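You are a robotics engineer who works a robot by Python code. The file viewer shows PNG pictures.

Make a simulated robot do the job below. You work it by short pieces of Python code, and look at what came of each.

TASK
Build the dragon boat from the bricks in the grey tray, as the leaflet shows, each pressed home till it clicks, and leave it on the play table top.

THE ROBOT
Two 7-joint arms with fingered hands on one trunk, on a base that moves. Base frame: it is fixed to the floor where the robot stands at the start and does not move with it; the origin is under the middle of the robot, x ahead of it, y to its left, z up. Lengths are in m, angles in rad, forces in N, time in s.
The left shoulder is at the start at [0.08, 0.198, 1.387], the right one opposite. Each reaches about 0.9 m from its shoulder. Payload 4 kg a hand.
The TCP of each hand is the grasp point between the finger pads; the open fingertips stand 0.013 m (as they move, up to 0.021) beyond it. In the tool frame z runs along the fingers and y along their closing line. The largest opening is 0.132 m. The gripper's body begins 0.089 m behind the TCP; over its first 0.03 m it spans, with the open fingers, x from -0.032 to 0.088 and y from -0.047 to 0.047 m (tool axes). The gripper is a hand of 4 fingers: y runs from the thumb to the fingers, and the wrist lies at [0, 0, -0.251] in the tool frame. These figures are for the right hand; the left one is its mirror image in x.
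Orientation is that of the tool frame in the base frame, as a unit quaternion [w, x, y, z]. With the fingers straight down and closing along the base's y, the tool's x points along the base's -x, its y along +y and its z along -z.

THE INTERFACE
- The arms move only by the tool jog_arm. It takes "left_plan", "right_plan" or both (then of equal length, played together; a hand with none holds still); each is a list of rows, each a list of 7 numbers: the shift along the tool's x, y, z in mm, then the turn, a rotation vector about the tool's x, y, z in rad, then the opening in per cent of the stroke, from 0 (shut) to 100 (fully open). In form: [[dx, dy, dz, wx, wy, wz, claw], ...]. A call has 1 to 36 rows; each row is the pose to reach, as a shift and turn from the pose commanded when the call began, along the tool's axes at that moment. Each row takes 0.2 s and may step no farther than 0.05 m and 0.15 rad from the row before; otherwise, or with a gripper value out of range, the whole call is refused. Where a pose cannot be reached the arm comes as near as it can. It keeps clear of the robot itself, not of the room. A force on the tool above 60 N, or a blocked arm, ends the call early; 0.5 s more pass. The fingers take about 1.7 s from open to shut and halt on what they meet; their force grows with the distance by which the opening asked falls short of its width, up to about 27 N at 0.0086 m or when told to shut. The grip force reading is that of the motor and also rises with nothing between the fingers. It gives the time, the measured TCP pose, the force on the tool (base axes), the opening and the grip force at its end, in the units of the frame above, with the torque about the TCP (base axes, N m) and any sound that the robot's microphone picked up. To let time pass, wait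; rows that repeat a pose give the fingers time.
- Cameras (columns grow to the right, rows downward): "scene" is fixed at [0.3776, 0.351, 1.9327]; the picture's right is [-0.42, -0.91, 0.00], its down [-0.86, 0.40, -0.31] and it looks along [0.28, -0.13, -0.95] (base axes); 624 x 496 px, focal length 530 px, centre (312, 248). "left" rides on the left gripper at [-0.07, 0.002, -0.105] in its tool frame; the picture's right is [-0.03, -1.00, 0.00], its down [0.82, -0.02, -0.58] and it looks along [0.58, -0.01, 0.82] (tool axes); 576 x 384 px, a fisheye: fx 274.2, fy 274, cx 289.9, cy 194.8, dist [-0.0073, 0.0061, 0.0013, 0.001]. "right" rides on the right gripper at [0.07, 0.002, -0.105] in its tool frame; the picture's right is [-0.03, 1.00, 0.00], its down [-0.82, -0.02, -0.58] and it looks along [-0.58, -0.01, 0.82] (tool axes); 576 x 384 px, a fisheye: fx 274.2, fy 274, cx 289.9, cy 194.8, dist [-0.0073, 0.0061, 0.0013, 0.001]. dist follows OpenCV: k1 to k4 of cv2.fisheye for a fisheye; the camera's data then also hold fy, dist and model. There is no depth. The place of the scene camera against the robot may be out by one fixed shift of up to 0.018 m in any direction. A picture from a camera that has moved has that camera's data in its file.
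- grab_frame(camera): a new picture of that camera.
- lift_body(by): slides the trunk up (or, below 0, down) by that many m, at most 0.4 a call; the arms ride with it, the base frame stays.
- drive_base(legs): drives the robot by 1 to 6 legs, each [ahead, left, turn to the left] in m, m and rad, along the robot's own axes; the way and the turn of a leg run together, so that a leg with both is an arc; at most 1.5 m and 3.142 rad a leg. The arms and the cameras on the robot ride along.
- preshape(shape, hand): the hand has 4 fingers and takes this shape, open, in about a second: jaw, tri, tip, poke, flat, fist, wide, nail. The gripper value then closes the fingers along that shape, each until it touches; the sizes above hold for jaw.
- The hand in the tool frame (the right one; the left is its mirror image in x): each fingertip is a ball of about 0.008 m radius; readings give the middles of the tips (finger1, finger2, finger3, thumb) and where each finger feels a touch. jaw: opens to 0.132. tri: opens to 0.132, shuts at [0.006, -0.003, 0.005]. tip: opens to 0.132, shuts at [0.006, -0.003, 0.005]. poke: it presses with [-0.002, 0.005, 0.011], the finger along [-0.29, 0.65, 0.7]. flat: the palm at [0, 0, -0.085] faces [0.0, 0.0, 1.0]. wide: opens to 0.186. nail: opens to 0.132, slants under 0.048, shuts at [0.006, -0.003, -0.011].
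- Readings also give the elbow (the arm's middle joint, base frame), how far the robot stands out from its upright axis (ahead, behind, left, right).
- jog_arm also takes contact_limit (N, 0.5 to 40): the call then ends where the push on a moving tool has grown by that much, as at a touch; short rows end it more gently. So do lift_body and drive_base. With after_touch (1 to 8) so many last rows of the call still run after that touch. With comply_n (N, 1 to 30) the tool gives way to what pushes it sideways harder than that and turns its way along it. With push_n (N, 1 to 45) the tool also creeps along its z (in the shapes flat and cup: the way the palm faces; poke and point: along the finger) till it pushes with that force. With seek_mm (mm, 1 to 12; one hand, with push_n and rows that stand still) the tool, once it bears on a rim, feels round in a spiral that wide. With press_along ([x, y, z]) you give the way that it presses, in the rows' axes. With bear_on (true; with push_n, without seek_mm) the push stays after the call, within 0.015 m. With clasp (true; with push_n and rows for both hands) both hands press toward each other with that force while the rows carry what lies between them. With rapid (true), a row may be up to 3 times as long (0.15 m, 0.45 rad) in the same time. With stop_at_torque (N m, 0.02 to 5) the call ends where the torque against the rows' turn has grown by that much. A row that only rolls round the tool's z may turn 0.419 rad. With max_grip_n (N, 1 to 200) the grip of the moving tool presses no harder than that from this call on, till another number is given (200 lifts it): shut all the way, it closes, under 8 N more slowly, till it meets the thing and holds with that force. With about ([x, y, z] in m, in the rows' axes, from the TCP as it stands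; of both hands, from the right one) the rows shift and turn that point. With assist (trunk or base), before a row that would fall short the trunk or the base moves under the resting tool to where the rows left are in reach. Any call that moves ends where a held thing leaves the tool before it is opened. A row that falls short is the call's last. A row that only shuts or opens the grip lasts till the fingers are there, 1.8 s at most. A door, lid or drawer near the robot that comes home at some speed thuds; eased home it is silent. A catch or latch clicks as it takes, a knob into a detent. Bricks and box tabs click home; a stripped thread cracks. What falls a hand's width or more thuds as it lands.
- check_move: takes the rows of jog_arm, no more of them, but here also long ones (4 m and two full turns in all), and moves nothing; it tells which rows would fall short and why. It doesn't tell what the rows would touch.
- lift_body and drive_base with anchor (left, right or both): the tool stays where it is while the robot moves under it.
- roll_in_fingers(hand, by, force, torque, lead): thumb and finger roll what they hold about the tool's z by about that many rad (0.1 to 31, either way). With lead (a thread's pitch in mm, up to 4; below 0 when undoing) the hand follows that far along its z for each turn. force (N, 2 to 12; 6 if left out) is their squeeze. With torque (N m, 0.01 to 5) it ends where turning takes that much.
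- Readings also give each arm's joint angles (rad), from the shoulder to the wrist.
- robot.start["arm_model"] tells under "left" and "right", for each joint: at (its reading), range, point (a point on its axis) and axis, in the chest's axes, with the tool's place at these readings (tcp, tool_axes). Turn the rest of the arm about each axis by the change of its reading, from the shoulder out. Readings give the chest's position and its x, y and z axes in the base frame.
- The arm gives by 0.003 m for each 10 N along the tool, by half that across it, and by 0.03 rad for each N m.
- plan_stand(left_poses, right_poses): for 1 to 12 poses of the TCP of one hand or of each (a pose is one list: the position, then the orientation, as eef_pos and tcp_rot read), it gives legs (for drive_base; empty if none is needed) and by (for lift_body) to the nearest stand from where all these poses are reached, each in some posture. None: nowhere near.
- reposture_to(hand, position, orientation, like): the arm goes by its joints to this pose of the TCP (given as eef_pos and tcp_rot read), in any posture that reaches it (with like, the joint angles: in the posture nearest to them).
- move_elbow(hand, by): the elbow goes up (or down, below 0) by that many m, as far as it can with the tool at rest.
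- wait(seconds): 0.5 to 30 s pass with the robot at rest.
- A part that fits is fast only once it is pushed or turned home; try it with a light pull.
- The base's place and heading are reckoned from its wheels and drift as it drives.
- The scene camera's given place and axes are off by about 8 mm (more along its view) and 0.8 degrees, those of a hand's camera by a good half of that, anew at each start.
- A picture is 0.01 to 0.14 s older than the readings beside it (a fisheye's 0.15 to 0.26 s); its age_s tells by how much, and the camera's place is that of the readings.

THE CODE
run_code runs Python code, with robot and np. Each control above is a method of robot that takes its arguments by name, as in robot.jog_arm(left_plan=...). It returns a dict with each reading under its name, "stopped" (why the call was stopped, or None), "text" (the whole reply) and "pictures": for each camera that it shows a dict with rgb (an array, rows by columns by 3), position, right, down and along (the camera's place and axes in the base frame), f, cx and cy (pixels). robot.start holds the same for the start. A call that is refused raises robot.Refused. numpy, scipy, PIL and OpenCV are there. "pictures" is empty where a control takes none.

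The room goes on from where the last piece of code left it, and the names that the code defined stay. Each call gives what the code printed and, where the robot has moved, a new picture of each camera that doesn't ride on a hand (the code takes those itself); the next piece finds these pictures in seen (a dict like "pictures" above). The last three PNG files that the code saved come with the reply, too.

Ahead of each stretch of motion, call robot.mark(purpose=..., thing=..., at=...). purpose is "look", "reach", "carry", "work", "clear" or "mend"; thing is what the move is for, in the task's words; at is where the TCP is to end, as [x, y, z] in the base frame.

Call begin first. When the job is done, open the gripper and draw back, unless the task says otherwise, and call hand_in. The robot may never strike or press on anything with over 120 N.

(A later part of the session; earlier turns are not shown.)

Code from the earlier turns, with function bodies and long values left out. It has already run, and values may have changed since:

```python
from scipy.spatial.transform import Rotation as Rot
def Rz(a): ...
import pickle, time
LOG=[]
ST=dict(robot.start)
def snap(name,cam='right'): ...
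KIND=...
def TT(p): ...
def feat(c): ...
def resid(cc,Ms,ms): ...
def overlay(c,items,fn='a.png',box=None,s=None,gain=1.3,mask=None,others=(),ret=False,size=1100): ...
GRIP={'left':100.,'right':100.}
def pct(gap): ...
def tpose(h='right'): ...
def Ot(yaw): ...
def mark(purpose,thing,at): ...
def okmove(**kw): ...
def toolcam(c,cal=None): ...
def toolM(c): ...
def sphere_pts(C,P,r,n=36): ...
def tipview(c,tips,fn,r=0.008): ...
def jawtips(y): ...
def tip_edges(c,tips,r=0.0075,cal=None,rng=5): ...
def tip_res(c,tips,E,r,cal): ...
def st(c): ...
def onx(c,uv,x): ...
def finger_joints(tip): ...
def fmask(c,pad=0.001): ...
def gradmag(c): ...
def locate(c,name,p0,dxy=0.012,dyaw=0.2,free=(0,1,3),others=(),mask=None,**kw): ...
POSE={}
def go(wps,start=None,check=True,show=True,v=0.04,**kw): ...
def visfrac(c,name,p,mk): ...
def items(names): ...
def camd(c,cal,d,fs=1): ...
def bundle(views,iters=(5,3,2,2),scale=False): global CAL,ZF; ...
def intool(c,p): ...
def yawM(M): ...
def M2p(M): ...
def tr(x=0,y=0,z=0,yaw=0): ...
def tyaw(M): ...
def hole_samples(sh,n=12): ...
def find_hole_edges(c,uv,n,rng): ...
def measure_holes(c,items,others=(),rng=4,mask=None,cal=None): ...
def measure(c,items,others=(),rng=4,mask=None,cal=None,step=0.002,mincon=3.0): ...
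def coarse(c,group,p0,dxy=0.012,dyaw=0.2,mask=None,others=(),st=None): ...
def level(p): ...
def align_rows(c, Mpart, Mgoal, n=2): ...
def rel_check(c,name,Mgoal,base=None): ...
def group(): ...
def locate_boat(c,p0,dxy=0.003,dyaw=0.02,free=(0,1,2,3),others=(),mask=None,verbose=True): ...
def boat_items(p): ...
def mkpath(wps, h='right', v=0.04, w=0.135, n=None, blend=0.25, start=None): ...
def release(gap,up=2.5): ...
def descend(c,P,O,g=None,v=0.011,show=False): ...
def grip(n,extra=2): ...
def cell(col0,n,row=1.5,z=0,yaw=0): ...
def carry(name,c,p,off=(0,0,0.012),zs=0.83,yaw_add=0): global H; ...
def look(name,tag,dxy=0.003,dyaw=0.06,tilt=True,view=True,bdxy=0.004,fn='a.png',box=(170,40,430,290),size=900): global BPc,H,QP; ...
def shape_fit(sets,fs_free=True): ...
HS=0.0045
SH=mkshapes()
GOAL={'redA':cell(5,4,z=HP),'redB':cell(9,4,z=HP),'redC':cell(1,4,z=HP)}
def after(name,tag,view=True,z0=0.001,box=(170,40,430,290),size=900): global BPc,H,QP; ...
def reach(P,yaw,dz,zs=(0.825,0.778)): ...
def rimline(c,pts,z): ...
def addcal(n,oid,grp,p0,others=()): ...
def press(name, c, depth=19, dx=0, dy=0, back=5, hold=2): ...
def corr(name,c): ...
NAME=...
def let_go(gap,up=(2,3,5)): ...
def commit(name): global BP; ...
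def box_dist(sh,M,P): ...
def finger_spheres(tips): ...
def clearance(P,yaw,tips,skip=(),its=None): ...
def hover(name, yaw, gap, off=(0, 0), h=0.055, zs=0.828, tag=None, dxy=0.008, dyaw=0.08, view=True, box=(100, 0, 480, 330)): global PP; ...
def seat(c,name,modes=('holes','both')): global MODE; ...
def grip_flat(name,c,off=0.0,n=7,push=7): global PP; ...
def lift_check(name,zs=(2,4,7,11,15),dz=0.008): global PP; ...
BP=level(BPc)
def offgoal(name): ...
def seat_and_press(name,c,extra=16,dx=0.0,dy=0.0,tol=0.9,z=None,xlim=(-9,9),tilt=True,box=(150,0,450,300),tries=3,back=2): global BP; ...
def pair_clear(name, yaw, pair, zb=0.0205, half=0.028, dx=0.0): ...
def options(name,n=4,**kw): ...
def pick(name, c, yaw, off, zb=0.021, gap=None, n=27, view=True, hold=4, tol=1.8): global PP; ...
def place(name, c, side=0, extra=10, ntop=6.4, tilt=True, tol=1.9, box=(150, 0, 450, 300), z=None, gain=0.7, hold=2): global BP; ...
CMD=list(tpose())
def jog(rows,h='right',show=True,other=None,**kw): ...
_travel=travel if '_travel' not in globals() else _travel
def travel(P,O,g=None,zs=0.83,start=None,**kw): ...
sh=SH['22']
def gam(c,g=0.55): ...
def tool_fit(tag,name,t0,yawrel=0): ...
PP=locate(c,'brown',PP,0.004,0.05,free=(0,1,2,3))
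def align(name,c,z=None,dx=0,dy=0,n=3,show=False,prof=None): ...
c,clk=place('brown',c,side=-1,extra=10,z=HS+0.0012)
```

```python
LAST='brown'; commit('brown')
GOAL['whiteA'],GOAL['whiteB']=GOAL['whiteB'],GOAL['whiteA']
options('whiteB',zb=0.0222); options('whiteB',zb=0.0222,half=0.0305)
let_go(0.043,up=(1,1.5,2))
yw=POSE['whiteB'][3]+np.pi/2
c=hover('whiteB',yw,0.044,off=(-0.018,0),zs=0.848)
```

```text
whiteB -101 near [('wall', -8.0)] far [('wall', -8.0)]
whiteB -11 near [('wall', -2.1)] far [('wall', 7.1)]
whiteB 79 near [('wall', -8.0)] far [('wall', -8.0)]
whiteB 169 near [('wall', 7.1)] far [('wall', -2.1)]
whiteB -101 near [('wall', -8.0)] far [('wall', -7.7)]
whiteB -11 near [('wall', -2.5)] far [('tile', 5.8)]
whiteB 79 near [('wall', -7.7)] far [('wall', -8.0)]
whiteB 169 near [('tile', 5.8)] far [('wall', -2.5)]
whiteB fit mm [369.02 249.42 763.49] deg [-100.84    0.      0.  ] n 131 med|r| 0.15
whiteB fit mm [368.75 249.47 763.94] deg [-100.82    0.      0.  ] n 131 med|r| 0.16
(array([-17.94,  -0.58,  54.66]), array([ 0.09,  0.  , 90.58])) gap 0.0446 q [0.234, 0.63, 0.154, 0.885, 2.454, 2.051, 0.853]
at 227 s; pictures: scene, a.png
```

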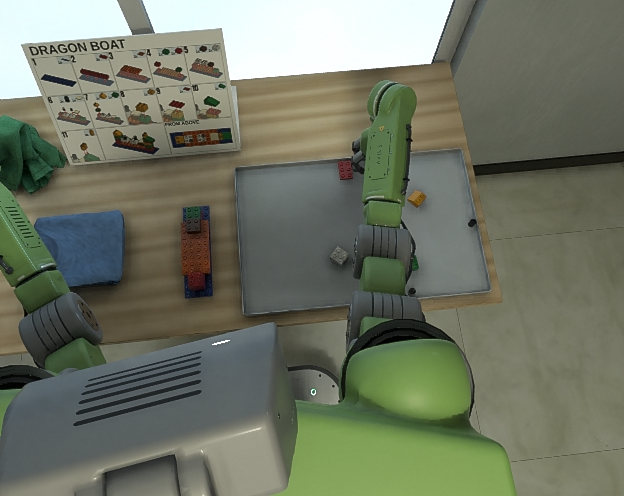

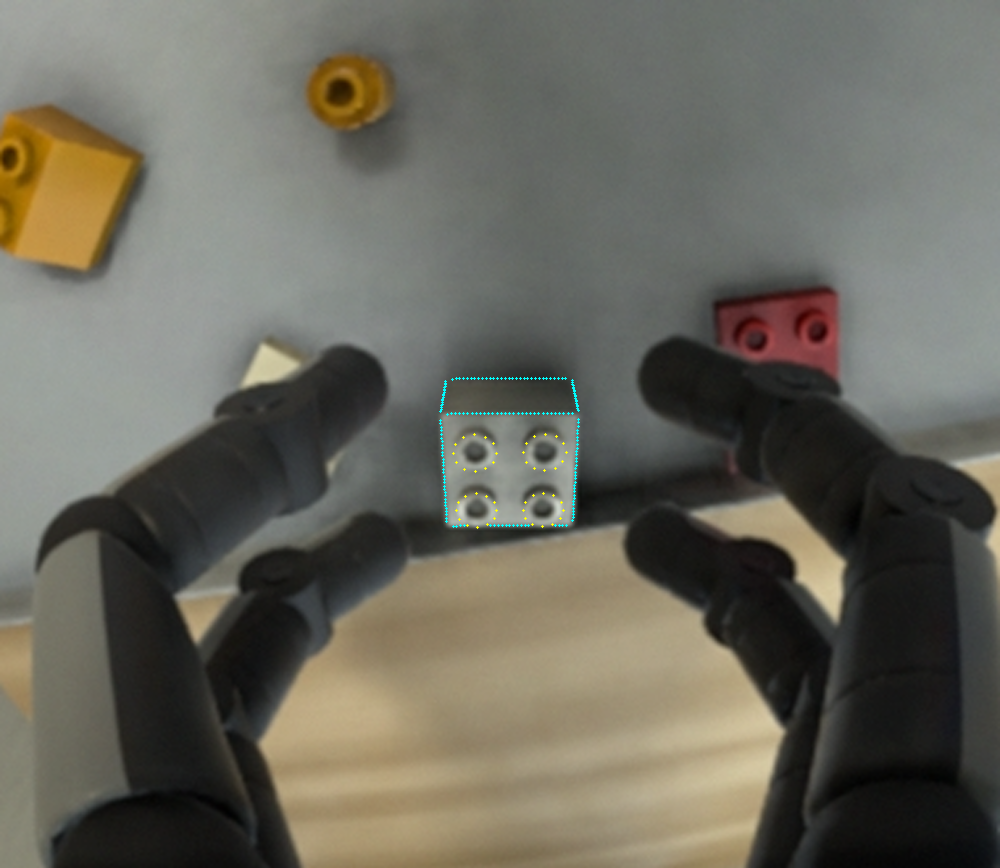

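```python
def pick(name,c,yaw,off,zb=0.021,gap=None,n=27,view=True,hold=4,tol=1.8,ztol=(-1.8,2.0)):
    global PP
    sh=SH[KIND[name]]; fr=(0,1,2) if sh.rnd else (0,1,2,3)
    descend(c,PP[:3]+Rz(yaw)@[off[0],off[1],0]+[0,0,zb],Ot(yaw),None if gap is None else pct(gap)); g=GRIP['right']
    for i in range(3):
        time.sleep(0.25); c=snap(name+'_1'); PP=locate(c,name,PP,0.004,0 if sh.rnd else 0.02,free=fr); t,r=intool(c,PP); print('open',t,r,ST['right_force'])
        d=np.array([t[0]-off[0]*1000,t[1]+off[1]*1000,t[2]-zb*1000])
        if abs(d[0])<tol and abs(d[1])<tol+0.7 and ztol[0]<d[2]<ztol[1]: break
        if i==2: print('not on target'); return c
        d*=[0.7,0.7,0.55]; print('corrected by',d); jog([[*d,0,0,0,g]]*2,show=False)
    jog([[0,0,0,0,0,0,0]]*(1+hold),max_grip_n=n); time.sleep(0.2)
    c=snap(name+'_2'); PP=locate(c,name,PP,0.005,0 if sh.rnd else 0.1,free=fr); print('held',intool(c,PP))
    if view: overlay(gam(c,0.7),[(sh,TT(PP))],'a.png',gain=1.25,box=(180,50,420,270),size=900)
    return c
yw=PP[3]+np.pi/2
c=pick('whiteB',c,yw,(-0.018,0),zb=0.0218,hold=5)
```

```text
whiteB fit mm [368.52 249.07 758.88] deg [-100.75    0.      0.  ] n 125 med|r| 0.2
open [-18.24  -1.17  26.83] [-0.02 -0.08 90.02] [-0.2, -0.9, -0.2]
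corrected by [-0.168  -0.819   2.7665]
whiteB fit mm [368.15 248.92 763.87] deg [-100.76    0.      0.  ] n 122 med|r| 0.2
open [-17.92  -0.81  20.17] [-0.03 -0.04 90.02] [0.7, 0.2, 0.2]
clock: 234.6 | right_force: [0.5, 0.0, -0.2] | right_mean force: [0.0, 0.02, -0.01] | right_moment: [0.0, -0.03, -0.01] | right_finger_gap: 0.0073 | right_finger_force: 27.2 | right_fingertips: [[0.0182, 0.0039, 0.0042], [-0.0173, 0.0201, 0.0056], [-0.0179, -0.0214, 0.0051], [0.0175, -0.0054, 0.0039]] | right_touch: [-, [-0.0188, 0.0159, 0.0055], [-0.0172, -0.0158, 0.005], -] | right joints allow a turn about the tool's z of: [1.92, -4.014] | stops so far: 1
   tcp(table) [0.3513 0.2523 0.7834] yaw -10.89 zaxis [ 0.  0. -1.] q [0.234, 0.682, 0.066, 0.806, 2.539, 1.885, 0.948]
whiteB fit mm [368.29 250.44 765.44] deg [-100.88    0.      0.  ] n 72 med|r| 0.21
held (array([-17.99,   0.53,  18.48]), array([-0.02, -0.07, 90.14]))
at 235 s; pictures: scene, a.png
```

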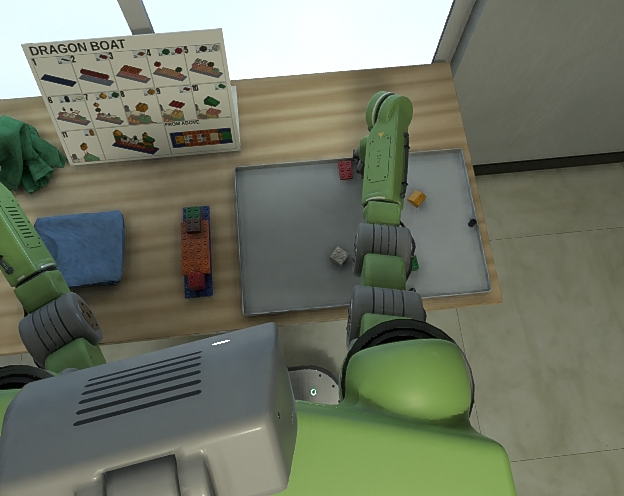

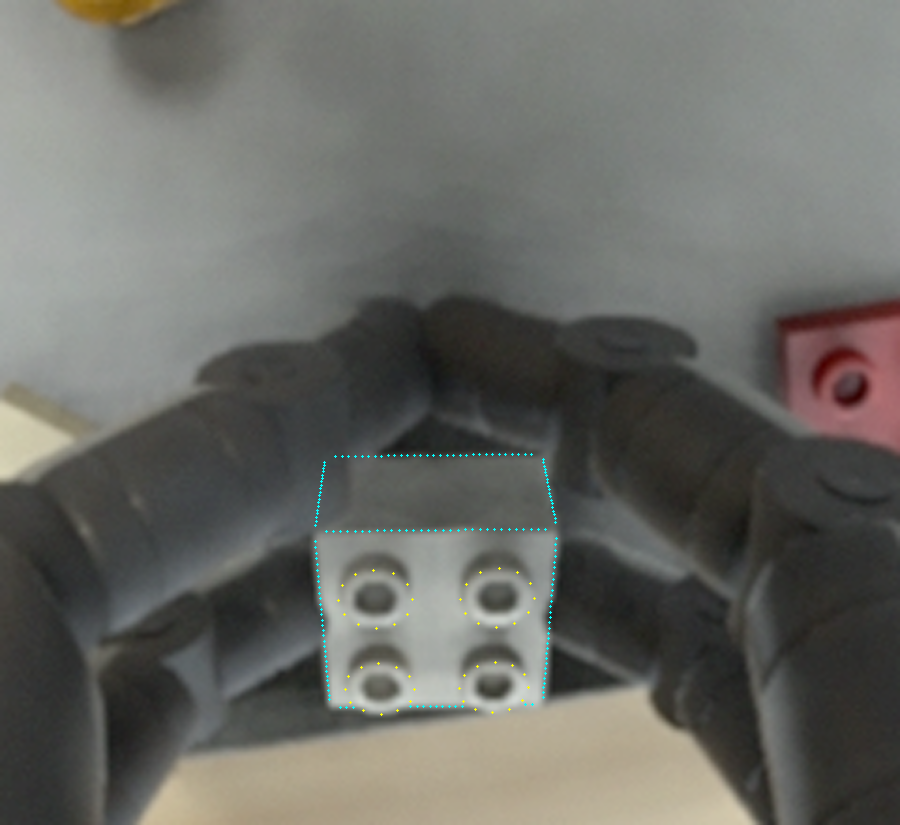

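```python
def yaw_of(O): return tyaw(np.block([[O,np.zeros((3,1))],[np.zeros((1,3)),np.ones((1,1))]]))
def wrapyaw(y,lo=-np.radians(85)): return (y-lo)%(2*np.pi)+lo
def travel(P,O,g=None,zs=0.83,start=None,y0=None,y1=None,**kw):
    P0,O0=CMD; P=np.array(P,float)
    y0=wrapyaw(yaw_of(O0)) if y0 is None else y0; y1=wrapyaw(yaw_of(O)) if y1 is None else y1
    if abs(y1-y0)>2.6:
        z=max(zs,P0[2]); pre=[]
        if P0[2]<zs-0.002: pre.append(([P0[0],P0[1],zs],None,None,0.022))
        pre.append(([(P0[0]+P[0])/2,(P0[1]+P[1])/2,(z+max(zs,P[2]))/2],Ot((y0+y1)/2),g,0.044)); kw['pre']=pre
    return _travel(P,O,g,zs,start=tuple(CMD),**kw)
print(np.degrees(yaw_of(CMD[1])))
PP[3]-=np.pi/2
mark('carry',NAME['whiteB'],(TT(BP)@GOAL['whiteB'])[:3,3]+[0.018,0,0.02])
carry('whiteB',c,PP,off=(0.007,0,0.018),zs=0.85); time.sleep(0.25)
c=look('whiteB','whiteB_5',box=(150,0,450,300),bdxy=0.007)
c=look('whiteB','whiteB_6',box=(150,0,450,300),bdxy=0.007)
```

```text
-10.987703262705722
target yaw -179.2
clock: 242.4 | right_force: [-0.6, -0.1, -0.1] | right_moment: [-0.01, 0.01, 0.03] | right_finger_gap: 0.0071 | right_finger_force: 27.3 | right_fingertips: [[0.0182, 0.0039, 0.0042], [-0.0173, 0.0201, 0.0056], [-0.0179, -0.0214, 0.0051], [0.0175, -0.0054, 0.0039]] | right_touch: [-, [-0.0172, 0.0162, 0.0052], [-0.0181, -0.0162, 0.0057], -] | right joints allow a turn about the tool's z of: [4.712, -1.396] | stops so far: 1
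   tcp(table) [0.1694 0.6934 0.8284] yaw 161.36 zaxis [ 0.0023  0.0016 -1.    ] q [-0.71, 0.159, 0.686, 0.923, 2.363, 2.203, -1.621]
whiteB fit mm [151.91 695.69 809.16] deg [-0.29  0.2   0.65] n 63 med|r| 0.28
boat fit mm [194.34 693.74 760.3 ] deg [0.63 0.   0.  ] n 414 med|r| 0.23
   off goal [ 5.06  2.42 16.86 -0.91  0.21  0.65] in tool (array([-18.23,   0.49,  18.71]), array([   1.06,    0.27, -179.16]))
whiteB fit mm [152.03 695.59 809.17] deg [-0.13 -0.21  0.6 ] n 59 med|r| 0.23
boat fit mm [194.48 693.78 760.41] deg [0.65 0.   0.  ] n 408 med|r| 0.23
   off goal [ 5.03  2.29 16.76 -0.77 -0.21  0.6 ] in tool (array([-18.2 ,   0.6 ,  18.62]), array([   0.97,   -0.36, -179.32]))
at 244 s; pictures: scene, a.png
```

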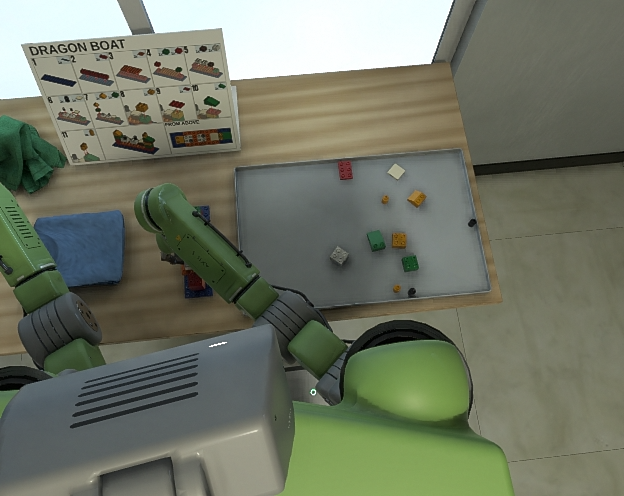

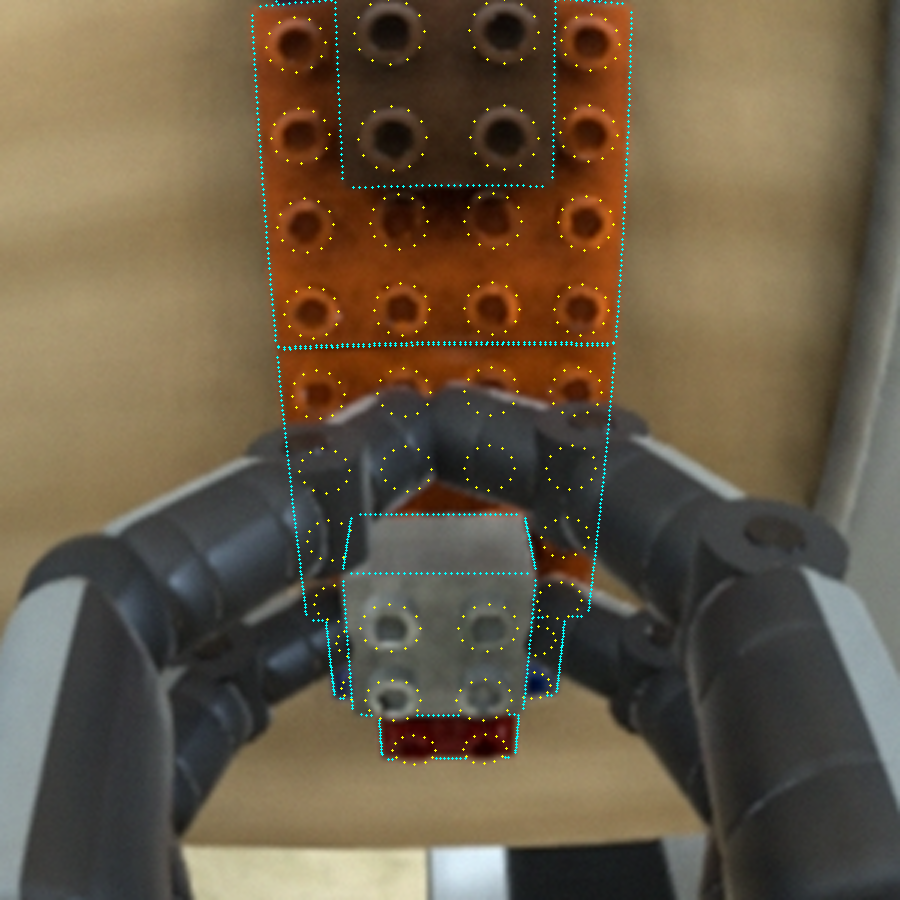

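```python
c,clk=place('whiteB',c,side=1,extra=10,z=HS+0.0012)
```

```text
whiteB fit mm [148.87 691.91 798.69] deg [ 1.46 -0.25  1.27] n 57 med|r| 0.23
boat fit mm [194.4  693.1  760.44] deg [0.65 0.   0.  ] n 383 med|r| 0.27
   off goal [ 1.92 -0.68  6.25  0.82 -0.24  1.27] in tool (array([-18.1 ,   0.46,  18.45]), array([   1.67,   -0.13, -179.87]))
clock: 249.7 | right_force: [1.1, -0.7, 7.1] | right_moment: [0.01, 0.12, 0.0] | right_finger_gap: 0.0075 | right_finger_force: 26.8 | right_fingertips: [[0.0182, 0.0039, 0.0042], [-0.0185, 0.02, 0.0033], [-0.018, -0.0194, 0.0032], [0.0175, -0.0054, 0.0039]] | right_touch: [-, [-0.0177, 0.0159, 0.004], [-0.0188, -0.0153, 0.0045], -] | right joints allow a turn about the tool's z of: [4.712, -1.571] | heard: click | stops so far: 1
   tcp(table) [0.1658 0.6925 0.8134] yaw 162.39 zaxis [-0.0059  0.0009 -1.    ] q [-0.712, 0.161, 0.653, 0.922, 2.395, 2.157, -1.611]
CLICK
boat fit mm [192.9  693.34 759.37] deg [0.7 0.  0. ] n 382 med|r| 0.27
   off goal [1.77 1.4  4.15 1.1  1.65 1.94] in tool (array([-18.1 ,   0.26,  17.19]), array([ -2.51,  -2.53, 179.8 ])) score 29
at 250 s; pictures: scene, a.png
```

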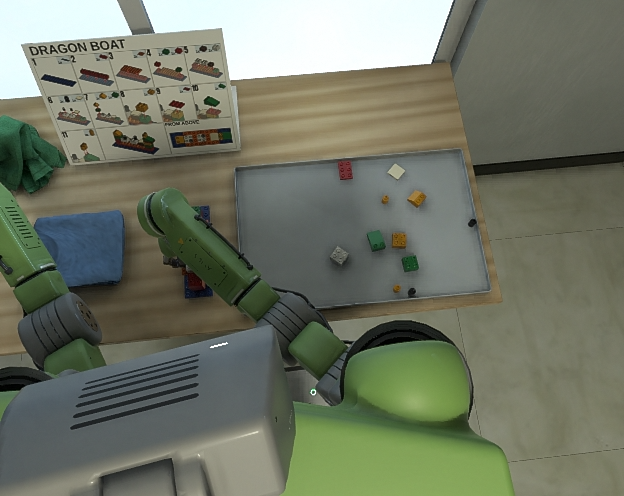

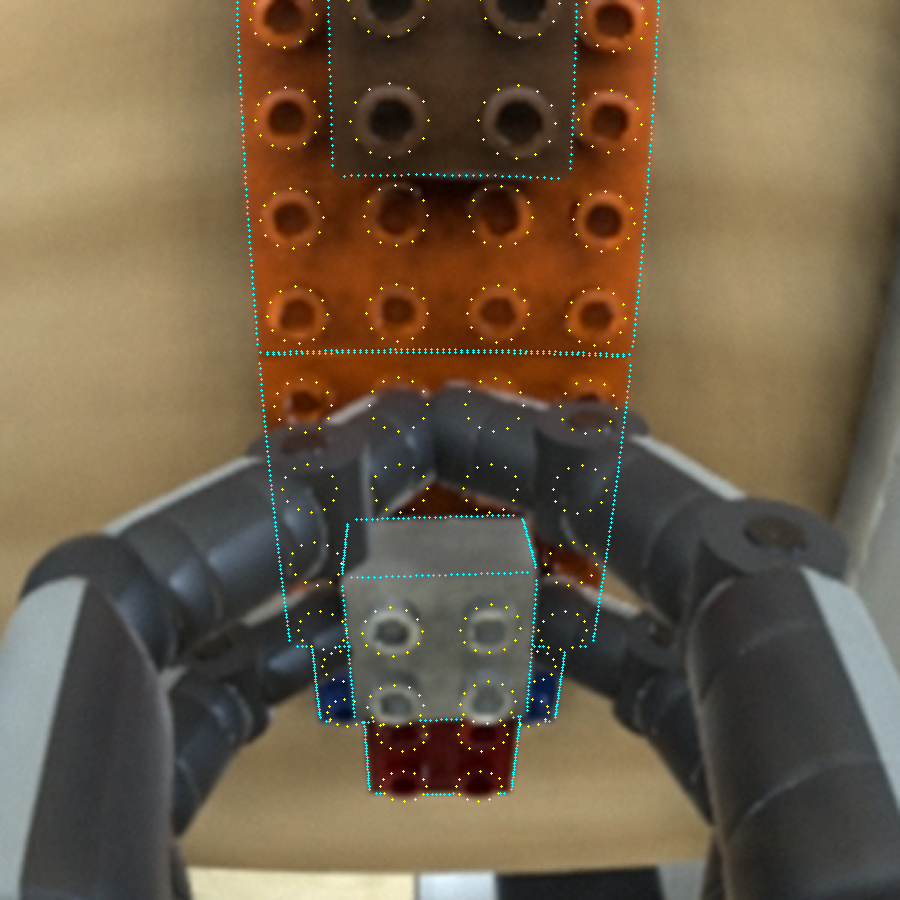

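```python
c=look('whiteB','whiteB_7',dxy=0.002,dyaw=0.03,view=False)
overlay(gam(c,0.7),boat_items(BPc)+[(SH['22'],TT(QP))],'a.png',gain=1.3,box=(220,100,380,280),size=1000)
print(LOG[-1])
```

```text
whiteB fit mm [147.05 694.18 795.55] deg [1.57 1.68 2.17] n 51 med|r| 0.22
boat fit mm [192.87 693.29 759.45] deg [0.71 0.   0.  ] n 386 med|r| 0.24
   off goal [1.65 1.46 4.1  0.85 1.71 2.15] in tool (array([-18.2 ,   0.23,  17.22]), array([   2.87,    2.62, -179.88]))
clock: 249.7
left_eef_pos: [0.9572, 0.8109, 0.9297]
left_tcp_rot: [-0.001, -0.078, 0.976, 0.205]
left_force: [-0.5, -0.4, 0.1]
left_moment: [0.0, 0.01, 0.02]
left_finger_gap: 0.1317
left_finger_force: 0.0
left_shape: jaw
left_fingertips: [[-0.0181, 0.0737, 0.005], [0.0177, 0.0745, 0.0047], [0.0181, -0.0748, 0.0054], [-0.0181, -0.0742, 0.0055]]
left_joint angles: [0.456, 0.073, 1.093, 0.707, 1.881, 2.29, -2.508]
left_elbow: [0.6642, 0.6666, 1.1058]
right_eef_pos: [0.8087, 0.4527, 0.8134]
right_tcp_rot: [0.0, 0.988, -0.153, -0.003]
right_force: [1.1, -0.7, 7.1]
right_moment: [0.01, 0.12, 0.0]
right_finger_gap: 0.0075
right_finger_force: 26.8
right_shape: jaw
right_fingertips: [[0.0182, 0.0039, 0.0042], [-0.0185, 0.02, 0.0033], [-0.018, -0.0194, 0.0032], [0.0175, -0.0054, 0.0039]]
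right_touch: [-, [-0.0177, 0.0159, 0.004], [-0.0188, -0.0153, 0.0045], -]
right_joint angles: [-0.712, 0.161, 0.653, 0.922, 2.395, 2.157, -1.611]
right_elbow: [0.5252, 0.33, 1.0528]
right joints allow a turn about the tool's z of: [4.712, -1.571]
trunk travel left (down, up): [-0.713, 0.127]
robot x, y, heading: [0.3491, 0.4727, -0.308]
stands out: [0.585, 0.275, 0.589, 0.292]
chest position: [0.352, 0.475, 1.3061]
chest axes: [[0.953, -0.3028, -0.0018], [0.3028, 0.953, -0.0013], [0.0021, 0.0007, 1.0]]
heard: click
stops so far: 1
at 252 s; pictures: a.png
```

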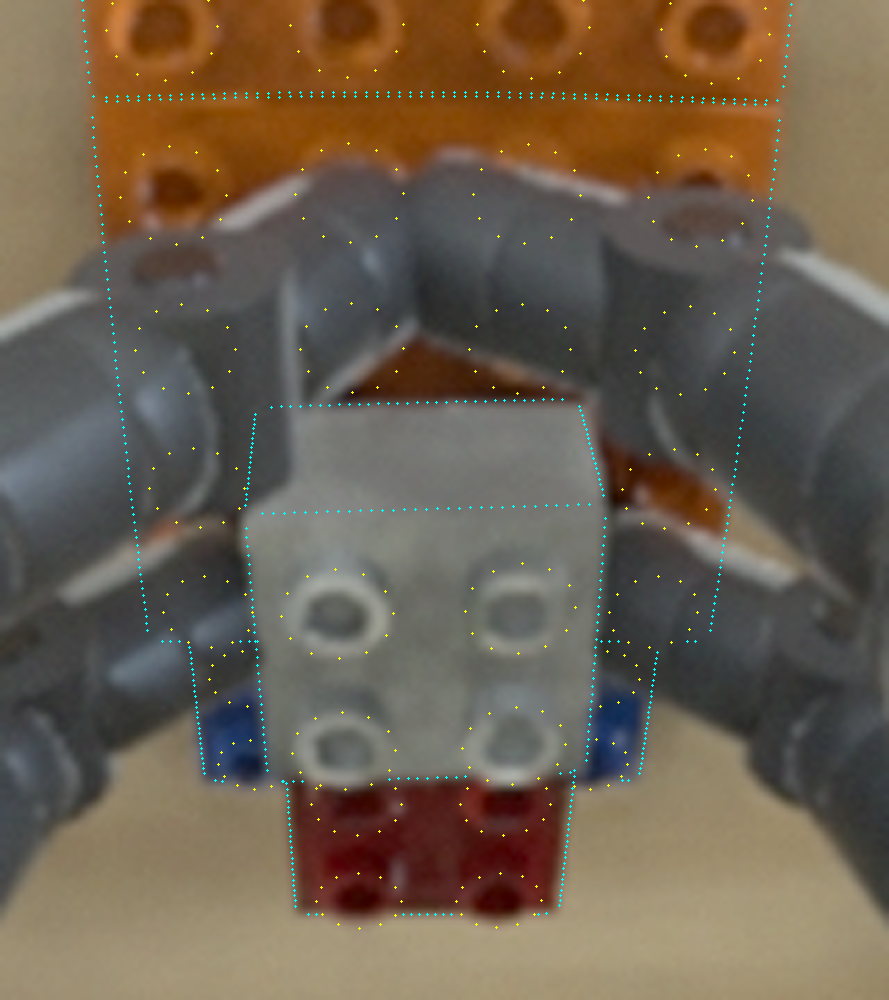

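```python
def nudge(name,c,dx,dy,dz,dyaw=0,n=2):
    # dx,dy in boat axes (mm), dz up (mm), dyaw deg
    Rt=toolM(c)[:3,:3].T@Rz(BPc[3]); d=Rt@[dx,dy,0]; g=GRIP['right']; w=-np.radians(dyaw)
    t=np.linalg.inv(toolM(c))@TT(QP); pv=t[:3,3]*1000; d=d+pv-Rot.from_rotvec([0,0,w]).apply(pv)
    rows=[[d[0]*a,d[1]*a,-dz*b,0,0,w*a,g] for a,b in ([(0.3,1),(1,1),(1,1)] if dz>1 else [(1,0.5),(1,1)])]
    return jog(rows,show=False)
mark('mend',NAME['whiteB'],st(c)[0])
nudge('whiteB',c,-1.5,-1.3,3.8,-0.9); time.sleep(0.25)
c=look('whiteB','whiteB_8',dxy=0.002,dyaw=0.03,view=False); print(ST['right_force'])
```

```text
whiteB fit mm [145.95 689.94 796.02] deg [ 1.12 -1.24  0.5 ] n 58 med|r| 0.25
boat fit mm [193.86 691.64 760.19] deg [1.06 0.   0.  ] n 382 med|r| 0.27
   off goal [-0.48 -0.82  3.83  0.06 -1.23  0.52] in tool (array([-18.38,   0.97,  18.09]), array([ -0.91,   1.52, 179.4 ]))
[-0.4, 0.4, 0.3]
at 253 s; pictures: scene
```

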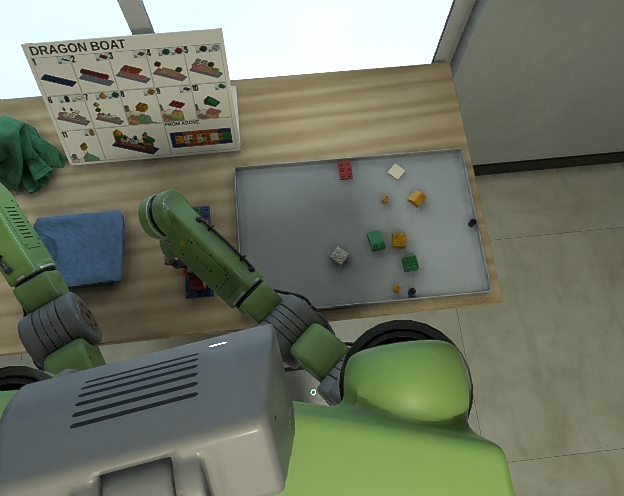

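```python
clk=press('whiteB',c,depth=14,back=5.5); print(clk); time.sleep(0.25)
c=after('whiteB','whiteB_p2',box=(200,80,400,290))
```

```text
clock: 254.7 | right_force: [-1.3, -0.8, 4.6] | right_moment: [0.04, 0.07, -0.01] | right_finger_gap: 0.0081 | right_finger_force: 27.0 | right_fingertips: [[0.0179, 0.0044, 0.0055], [-0.0178, 0.0206, 0.0039], [-0.018, -0.0194, 0.0032], [0.0175, -0.0054, 0.0039]] | right_touch: [-, [-0.018, 0.0162, 0.0036], [-0.0188, -0.016, 0.0042], -] | right joints allow a turn about the tool's z of: [4.712, -1.396] | stops so far: 1
   tcp(table) [0.1632 0.6896 0.8091] yaw 161.7 zaxis [-0.002   0.0003 -1.    ] q [-0.71, 0.147, 0.649, 0.935, 2.398, 2.149, -1.592]
False
boat fit mm [193.41 692.27 760.42] deg [1.06 0.   0.  ] n 379 med|r| 0.3
   off goal [-0.37  0.46  0.36 -0.34  0.85  2.79] in tool (array([-18.55,   0.67,  17.22]), array([   4.29,    1.16, -179.83])) score 30
at 255 s; pictures: scene, a.png
```

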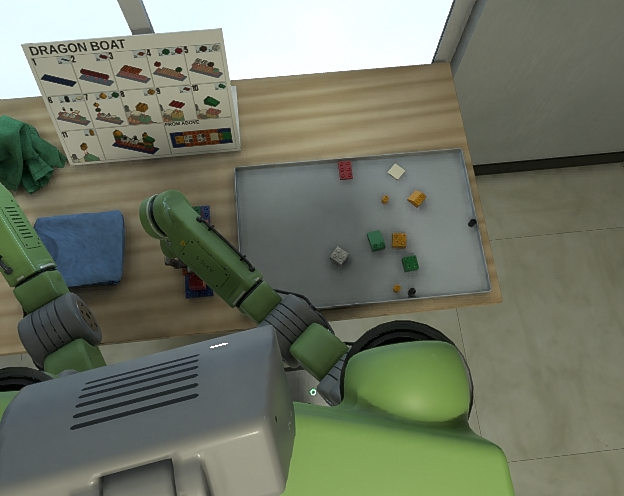

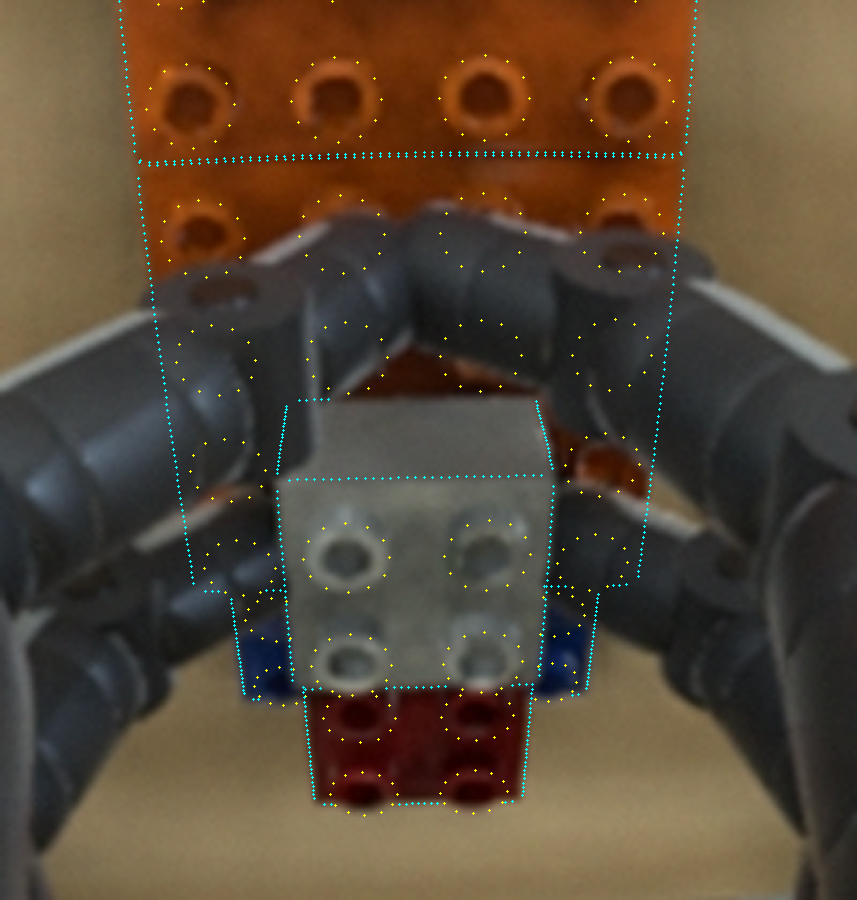

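```python
mark('work',NAME['whiteB'],st(c)[0])
res=jog([[0,0,z,0,0,0,0] for z in(5,10,13,13)]); time.sleep(0.25)
c=after('whiteB','whiteB_p3',box=(200,80,400,290))
```

```text
clock: 255.9 | right_force: [-7.2, -3.8, 29.5] | right_moment: [-0.04, 0.08, 0.11] | right_finger_gap: 0.0085 | right_finger_force: 26.6 | right_fingertips: [[0.0179, 0.0044, 0.0055], [-0.0178, 0.0206, 0.0039], [-0.0177, -0.0194, 0.0036], [0.018, -0.0031, 0.0043]] | right_touch: [-, [-0.0178, 0.0167, 0.004], [-0.017, -0.0151, 0.0042], -] | right joints allow a turn about the tool's z of: [4.538, -1.571] | stops so far: 1
   tcp(table) [0.1654 0.6905 0.8086] yaw 161.7 zaxis [ 0.0105  0.0024 -0.9999] q [-0.712, 0.161, 0.63, 0.932, 2.414, 2.121, -1.576]
boat fit mm [193.31 694.16 759.28] deg [0.96 0.   0.  ] n 367 med|r| 0.24
   off goal [-0.06  0.27  0.62 -0.76  0.95  2.09] in tool (array([-18.52,   1.39,  16.07]), array([   3.96,    0.81, -179.25])) score 33
at 256 s; pictures: scene, a.png
```

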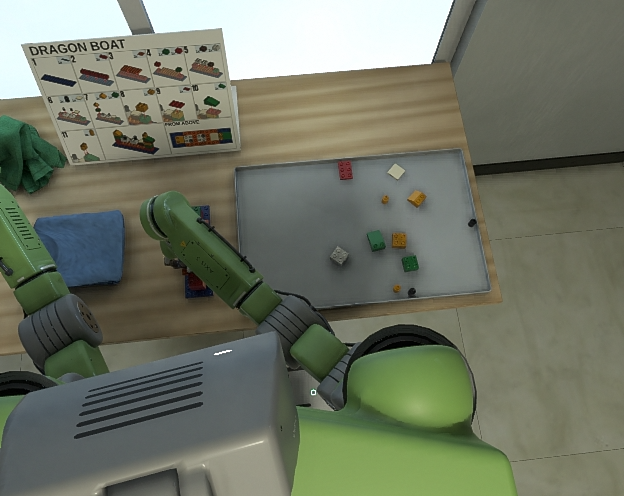

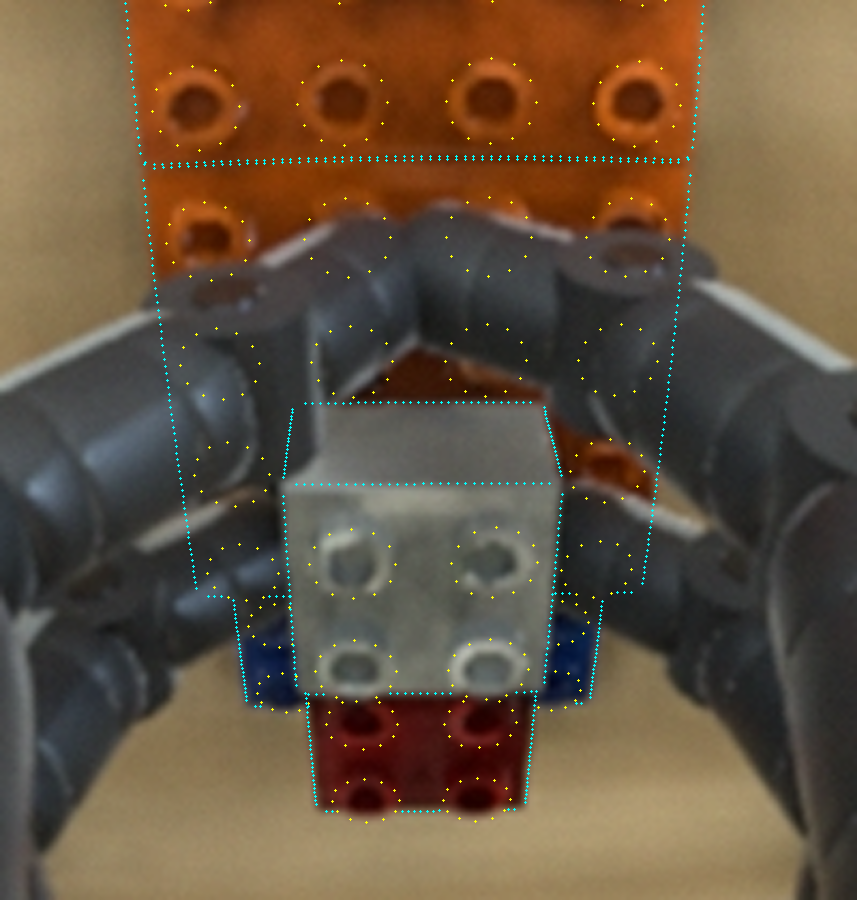

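```python
Rt=toolM(c)[:3,:3].T@Rz(BPc[3]); d=Rt@[-1.6,-1.3,0]
res=jog([[d[0]*0.6,d[1]*0.6,0,0,0,0,0],[d[0],d[1],0,0,0,0,0],[d[0],d[1],0,0,0,0,0],[d[0]*0.6,d[1]*0.6,-6,0,0,0,0],[0,0,-11,0,0,0,0]]); time.sleep(0.25)
c=after('whiteB','whiteB_p4',box=(200,80,400,290))
```

```text
clock: 257.5 | right_force: [0.0, 0.1, -0.8] | right_moment: [0.04, -0.01, -0.02] | right_finger_gap: 0.0079 | right_finger_force: 27.0 | right_fingertips: [[0.0179, 0.0044, 0.0055], [-0.0178, 0.0206, 0.0039], [-0.0177, -0.0197, 0.004], [0.0176, -0.0051, 0.0041]] | right_touch: [-, [-0.0183, 0.0162, 0.004], [-0.0187, -0.0167, 0.0044], -] | right joints allow a turn about the tool's z of: [4.712, -1.396] | heard: click | stops so far: 1 | stopped in row 5 (right hand): the held thing left the tool; the commanded pose is now the measured one
   tcp(table) [0.1643 0.6906 0.809 ] yaw 161.58 zaxis [-0.0017  0.0023 -1.    ] q [-0.714, 0.148, 0.649, 0.935, 2.396, 2.149, -1.59]
STOPPED: stopped in row 5 (right hand): the held thing left the tool; the commanded pose is now the measured one
left_eef_pos: [0.9593, 0.812, 0.9307]
boat fit mm [194.16 692.33 759.96] deg [0.99 0.   0.  ] n 397 med|r| 0.33
   off goal [-0.15  0.25  0.28 -0.58  0.62  1.27] in tool (array([-18.12,   0.89,  17.4 ]), array([   1.86,    1.02, -179.58])) score 32
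at 258 s; pictures: scene, a.png
```

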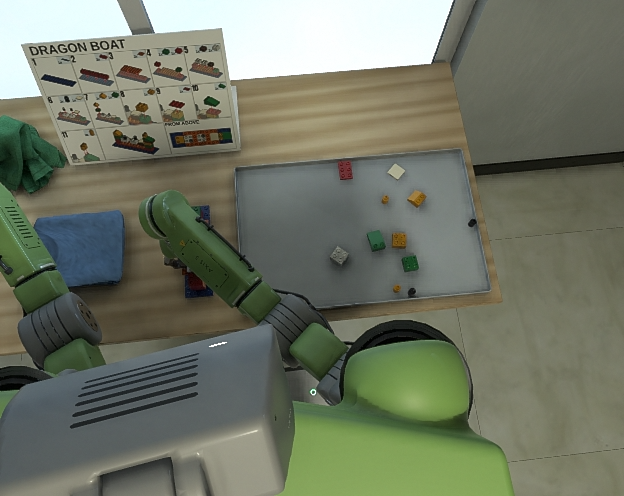

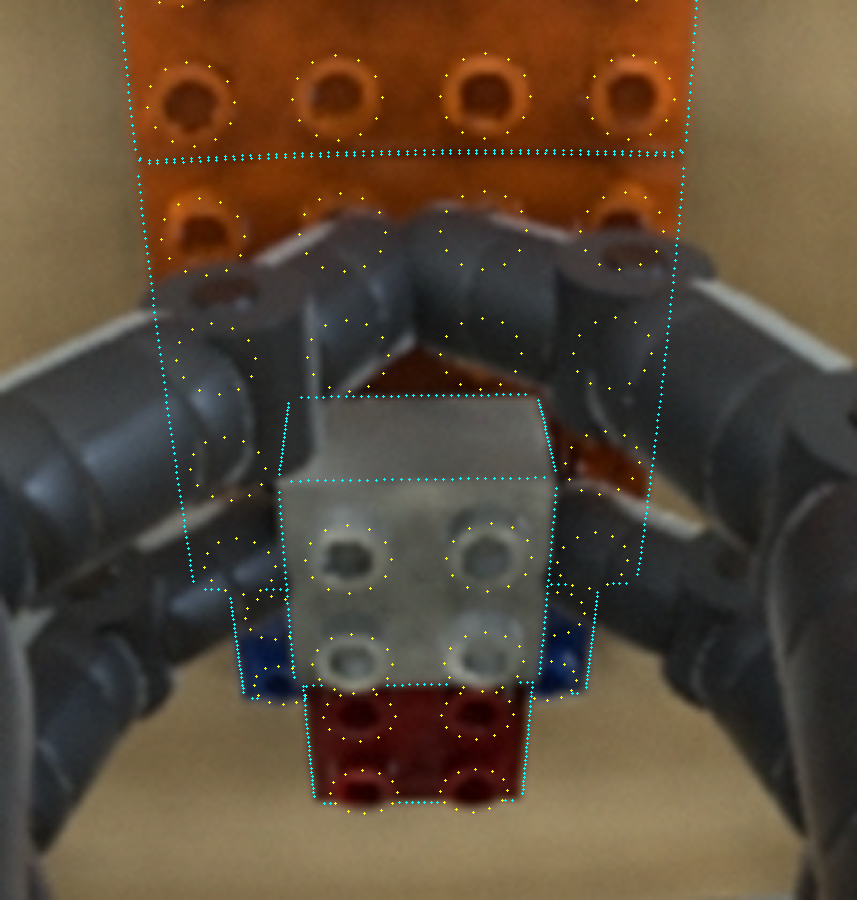

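```python
LAST='whiteB'; commit('whiteB')
let_go(0.043,up=(0.5,1,2))
yw=POSE['whiteA'][3]+np.pi/2
c=hover('whiteA',yw,0.044,off=(0,0),zs=0.848)
```

```text
whiteA fit mm [146.45 362.08 763.49] deg [49.82  0.    0.  ] n 137 med|r| 0.64
whiteA fit mm [145.22 363.05 760.06] deg [49.57  0.    0.  ] n 137 med|r| 0.24
(array([ 0.32,  1.56, 58.32]), array([-0.08,  0.03, 90.24])) gap 0.0421 q [0.047, -0.471, 0.932, 1.382, 2.285, 2.328, -1.749]
at 262 s; pictures: scene, a.png
```

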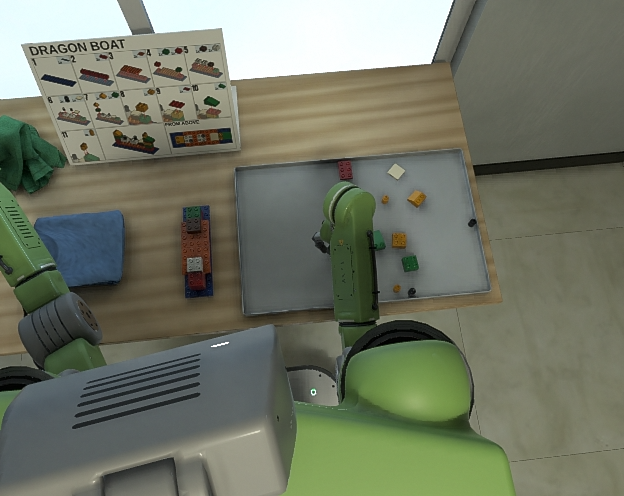

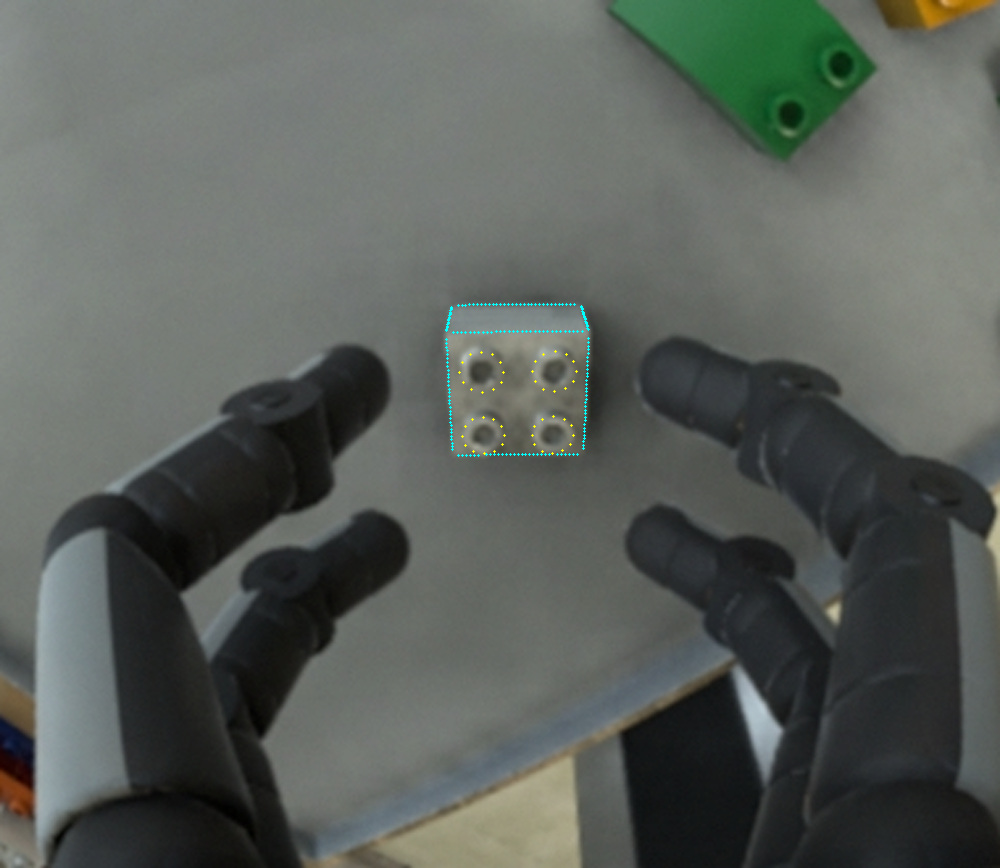

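```python
yw=PP[3]+np.pi/2
descend(c,PP[:3]+[0,0,0.0215],Ot(yw)); time.sleep(0.25)
for i in range(2):
    c=snap('whiteA_1'); PP=locate(c,'whiteA',PP,0.004,0.02,free=(0,1,2,3)); print(intool(c,PP),c.get('age_s'),(st(c)[0]*1000).round(1),(CMD[0]*1000).round(1))
```

```text
whiteA fit mm [146.22 362.15 763.28] deg [49.65  0.    0.  ] n 134 med|r| 0.32
(array([ 1.13,  0.39, 17.53]), array([-0.11, -0.03, 89.73])) 0.23 [145.6 363.2 780.8] [144.5 360.4 781.1]
whiteA fit mm [146.22 362.14 763.29] deg [49.66  0.    0.  ] n 134 med|r| 0.3
(array([ 1.13,  0.39, 17.53]), array([-0.11, -0.03, 89.73])) 0.23 [145.6 363.2 780.8] [144.5 360.4 781.1]
at 265 s; pictures: scene
```

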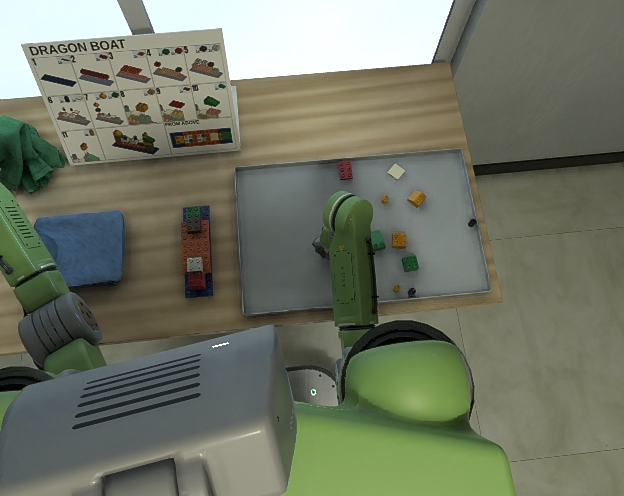

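```python
g=GRIP['right']; jog([[0.9,0.3,-4,0,0,0,g]]*2,show=False); time.sleep(0.25)
c=snap('whiteA_1b'); PP=locate(c,'whiteA',PP,0.004,0.02,free=(0,1,2,3)); t,r=intool(c,PP); print(t,r)
if abs(t[0])<1.5 and 20.3<t[2]<23:
    jog([[0,0,0,0,0,0,0]]*4,max_grip_n=24); time.sleep(0.2)
    c=snap('whiteA_2'); PP=locate(c,'whiteA',PP,0.004,0.05,free=(0,1,2,3)); print(intool(c,PP))
overlay(gam(c,0.7),[(sh,TT(PP))],'a.png',gain=1.25,box=(180,50,420,270),size=900)
```

```text
whiteA fit mm [146.11 360.67 766.03] deg [49.6  0.   0. ] n 133 med|r| 0.35
[ 0.93  1.17 18.07] [-0.1   0.07 89.64]
at 265 s; pictures: scene, a.png
```

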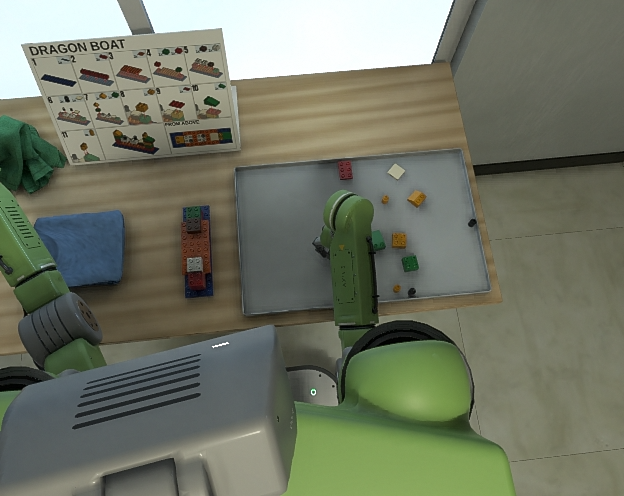

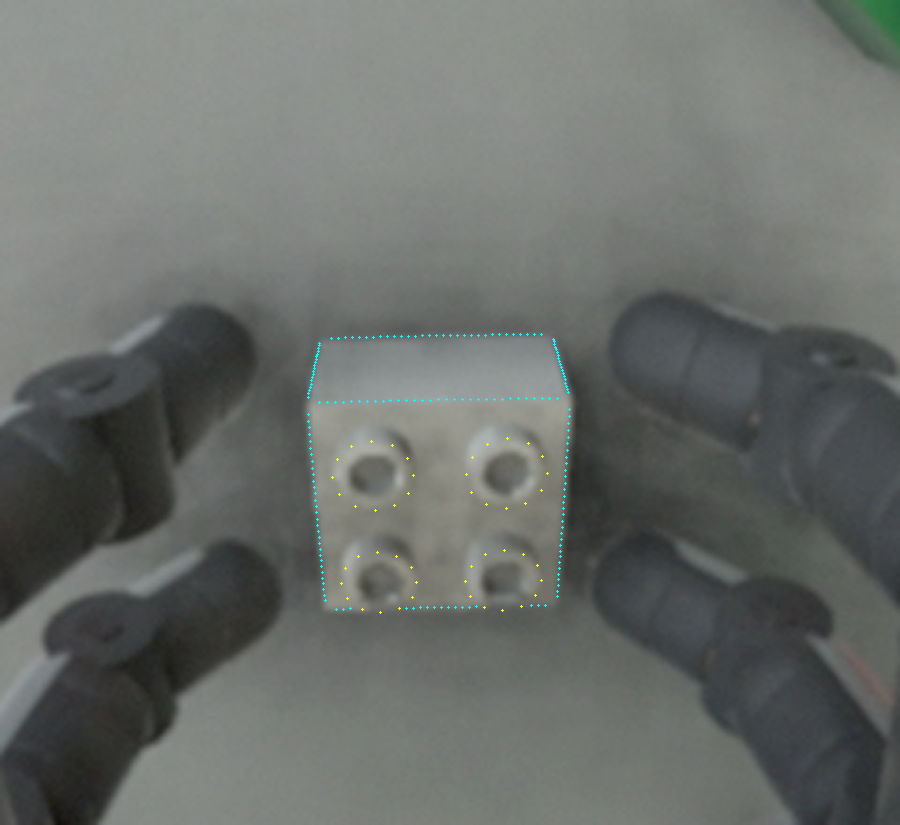

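```python
g=GRIP['right']; jog([[0.5,0.5,-2.8,0,0,0,g]]*2,show=False); time.sleep(0.25)
c=snap('whiteA_1b'); PP=locate(c,'whiteA',PP,0.004,0.02,free=(0,1,2,3)); t,r=intool(c,PP); print(t,r)
if abs(t[0])<1.5 and 19.8<t[2]<23:
    jog([[0,0,0,0,0,0,0]]*4,max_grip_n=24); time.sleep(0.2)
    c=snap('whiteA_2'); PP=locate(c,'whiteA',PP,0.004,0.05,free=(0,1,2,3)); print(intool(c,PP))
overlay(gam(c,0.7),[(sh,TT(PP))],'a.png',gain=1.25,box=(180,50,420,270),size=900)
```

```text
whiteA fit mm [148.13 361.55 764.96] deg [49.44  0.    0.  ] n 131 med|r| 0.31
[-0.16  0.11 21.78] [-0.12  0.14 89.85]
clock: 267.1 | right_force: [-0.6, -0.1, 1.0] | right_mean force: [-0.02, -0.04, -0.04] | right_moment: [0.0, -0.01, 0.02] | right_finger_gap: 0.0177 | right_finger_force: 16.7 | right_fingertips: [[0.018, 0.0094, 0.0019], [-0.0182, 0.0128, 0.0034], [-0.0174, -0.0117, 0.0024], [0.0187, -0.0099, 0.0023]] | right_touch: [[0.0145, 0.0071, 0.0029], [-0.0147, 0.0093, 0.0038], [-0.0153, -0.0089, 0.0019], [0.0149, -0.0059, 0.0029]] | right joints allow a turn about the tool's z of: [4.712, -1.396] | stops so far: 1
   tcp(table) [0.1459 0.3588 0.7878] yaw 120.1 zaxis [ 0.0027  0.0007 -1.    ] q [0.052, -0.433, 0.833, 1.372, 2.361, 2.21, -1.669]
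whiteA fit mm [145.17 364.84 761.94] deg [47.68  0.    0.  ] n 8 med|r| 0.11
(array([-4.39, -0.48, 24.61]), array([-0.11,  0.14, 91.6 ]))
at 267 s; pictures: scene, a.png
```

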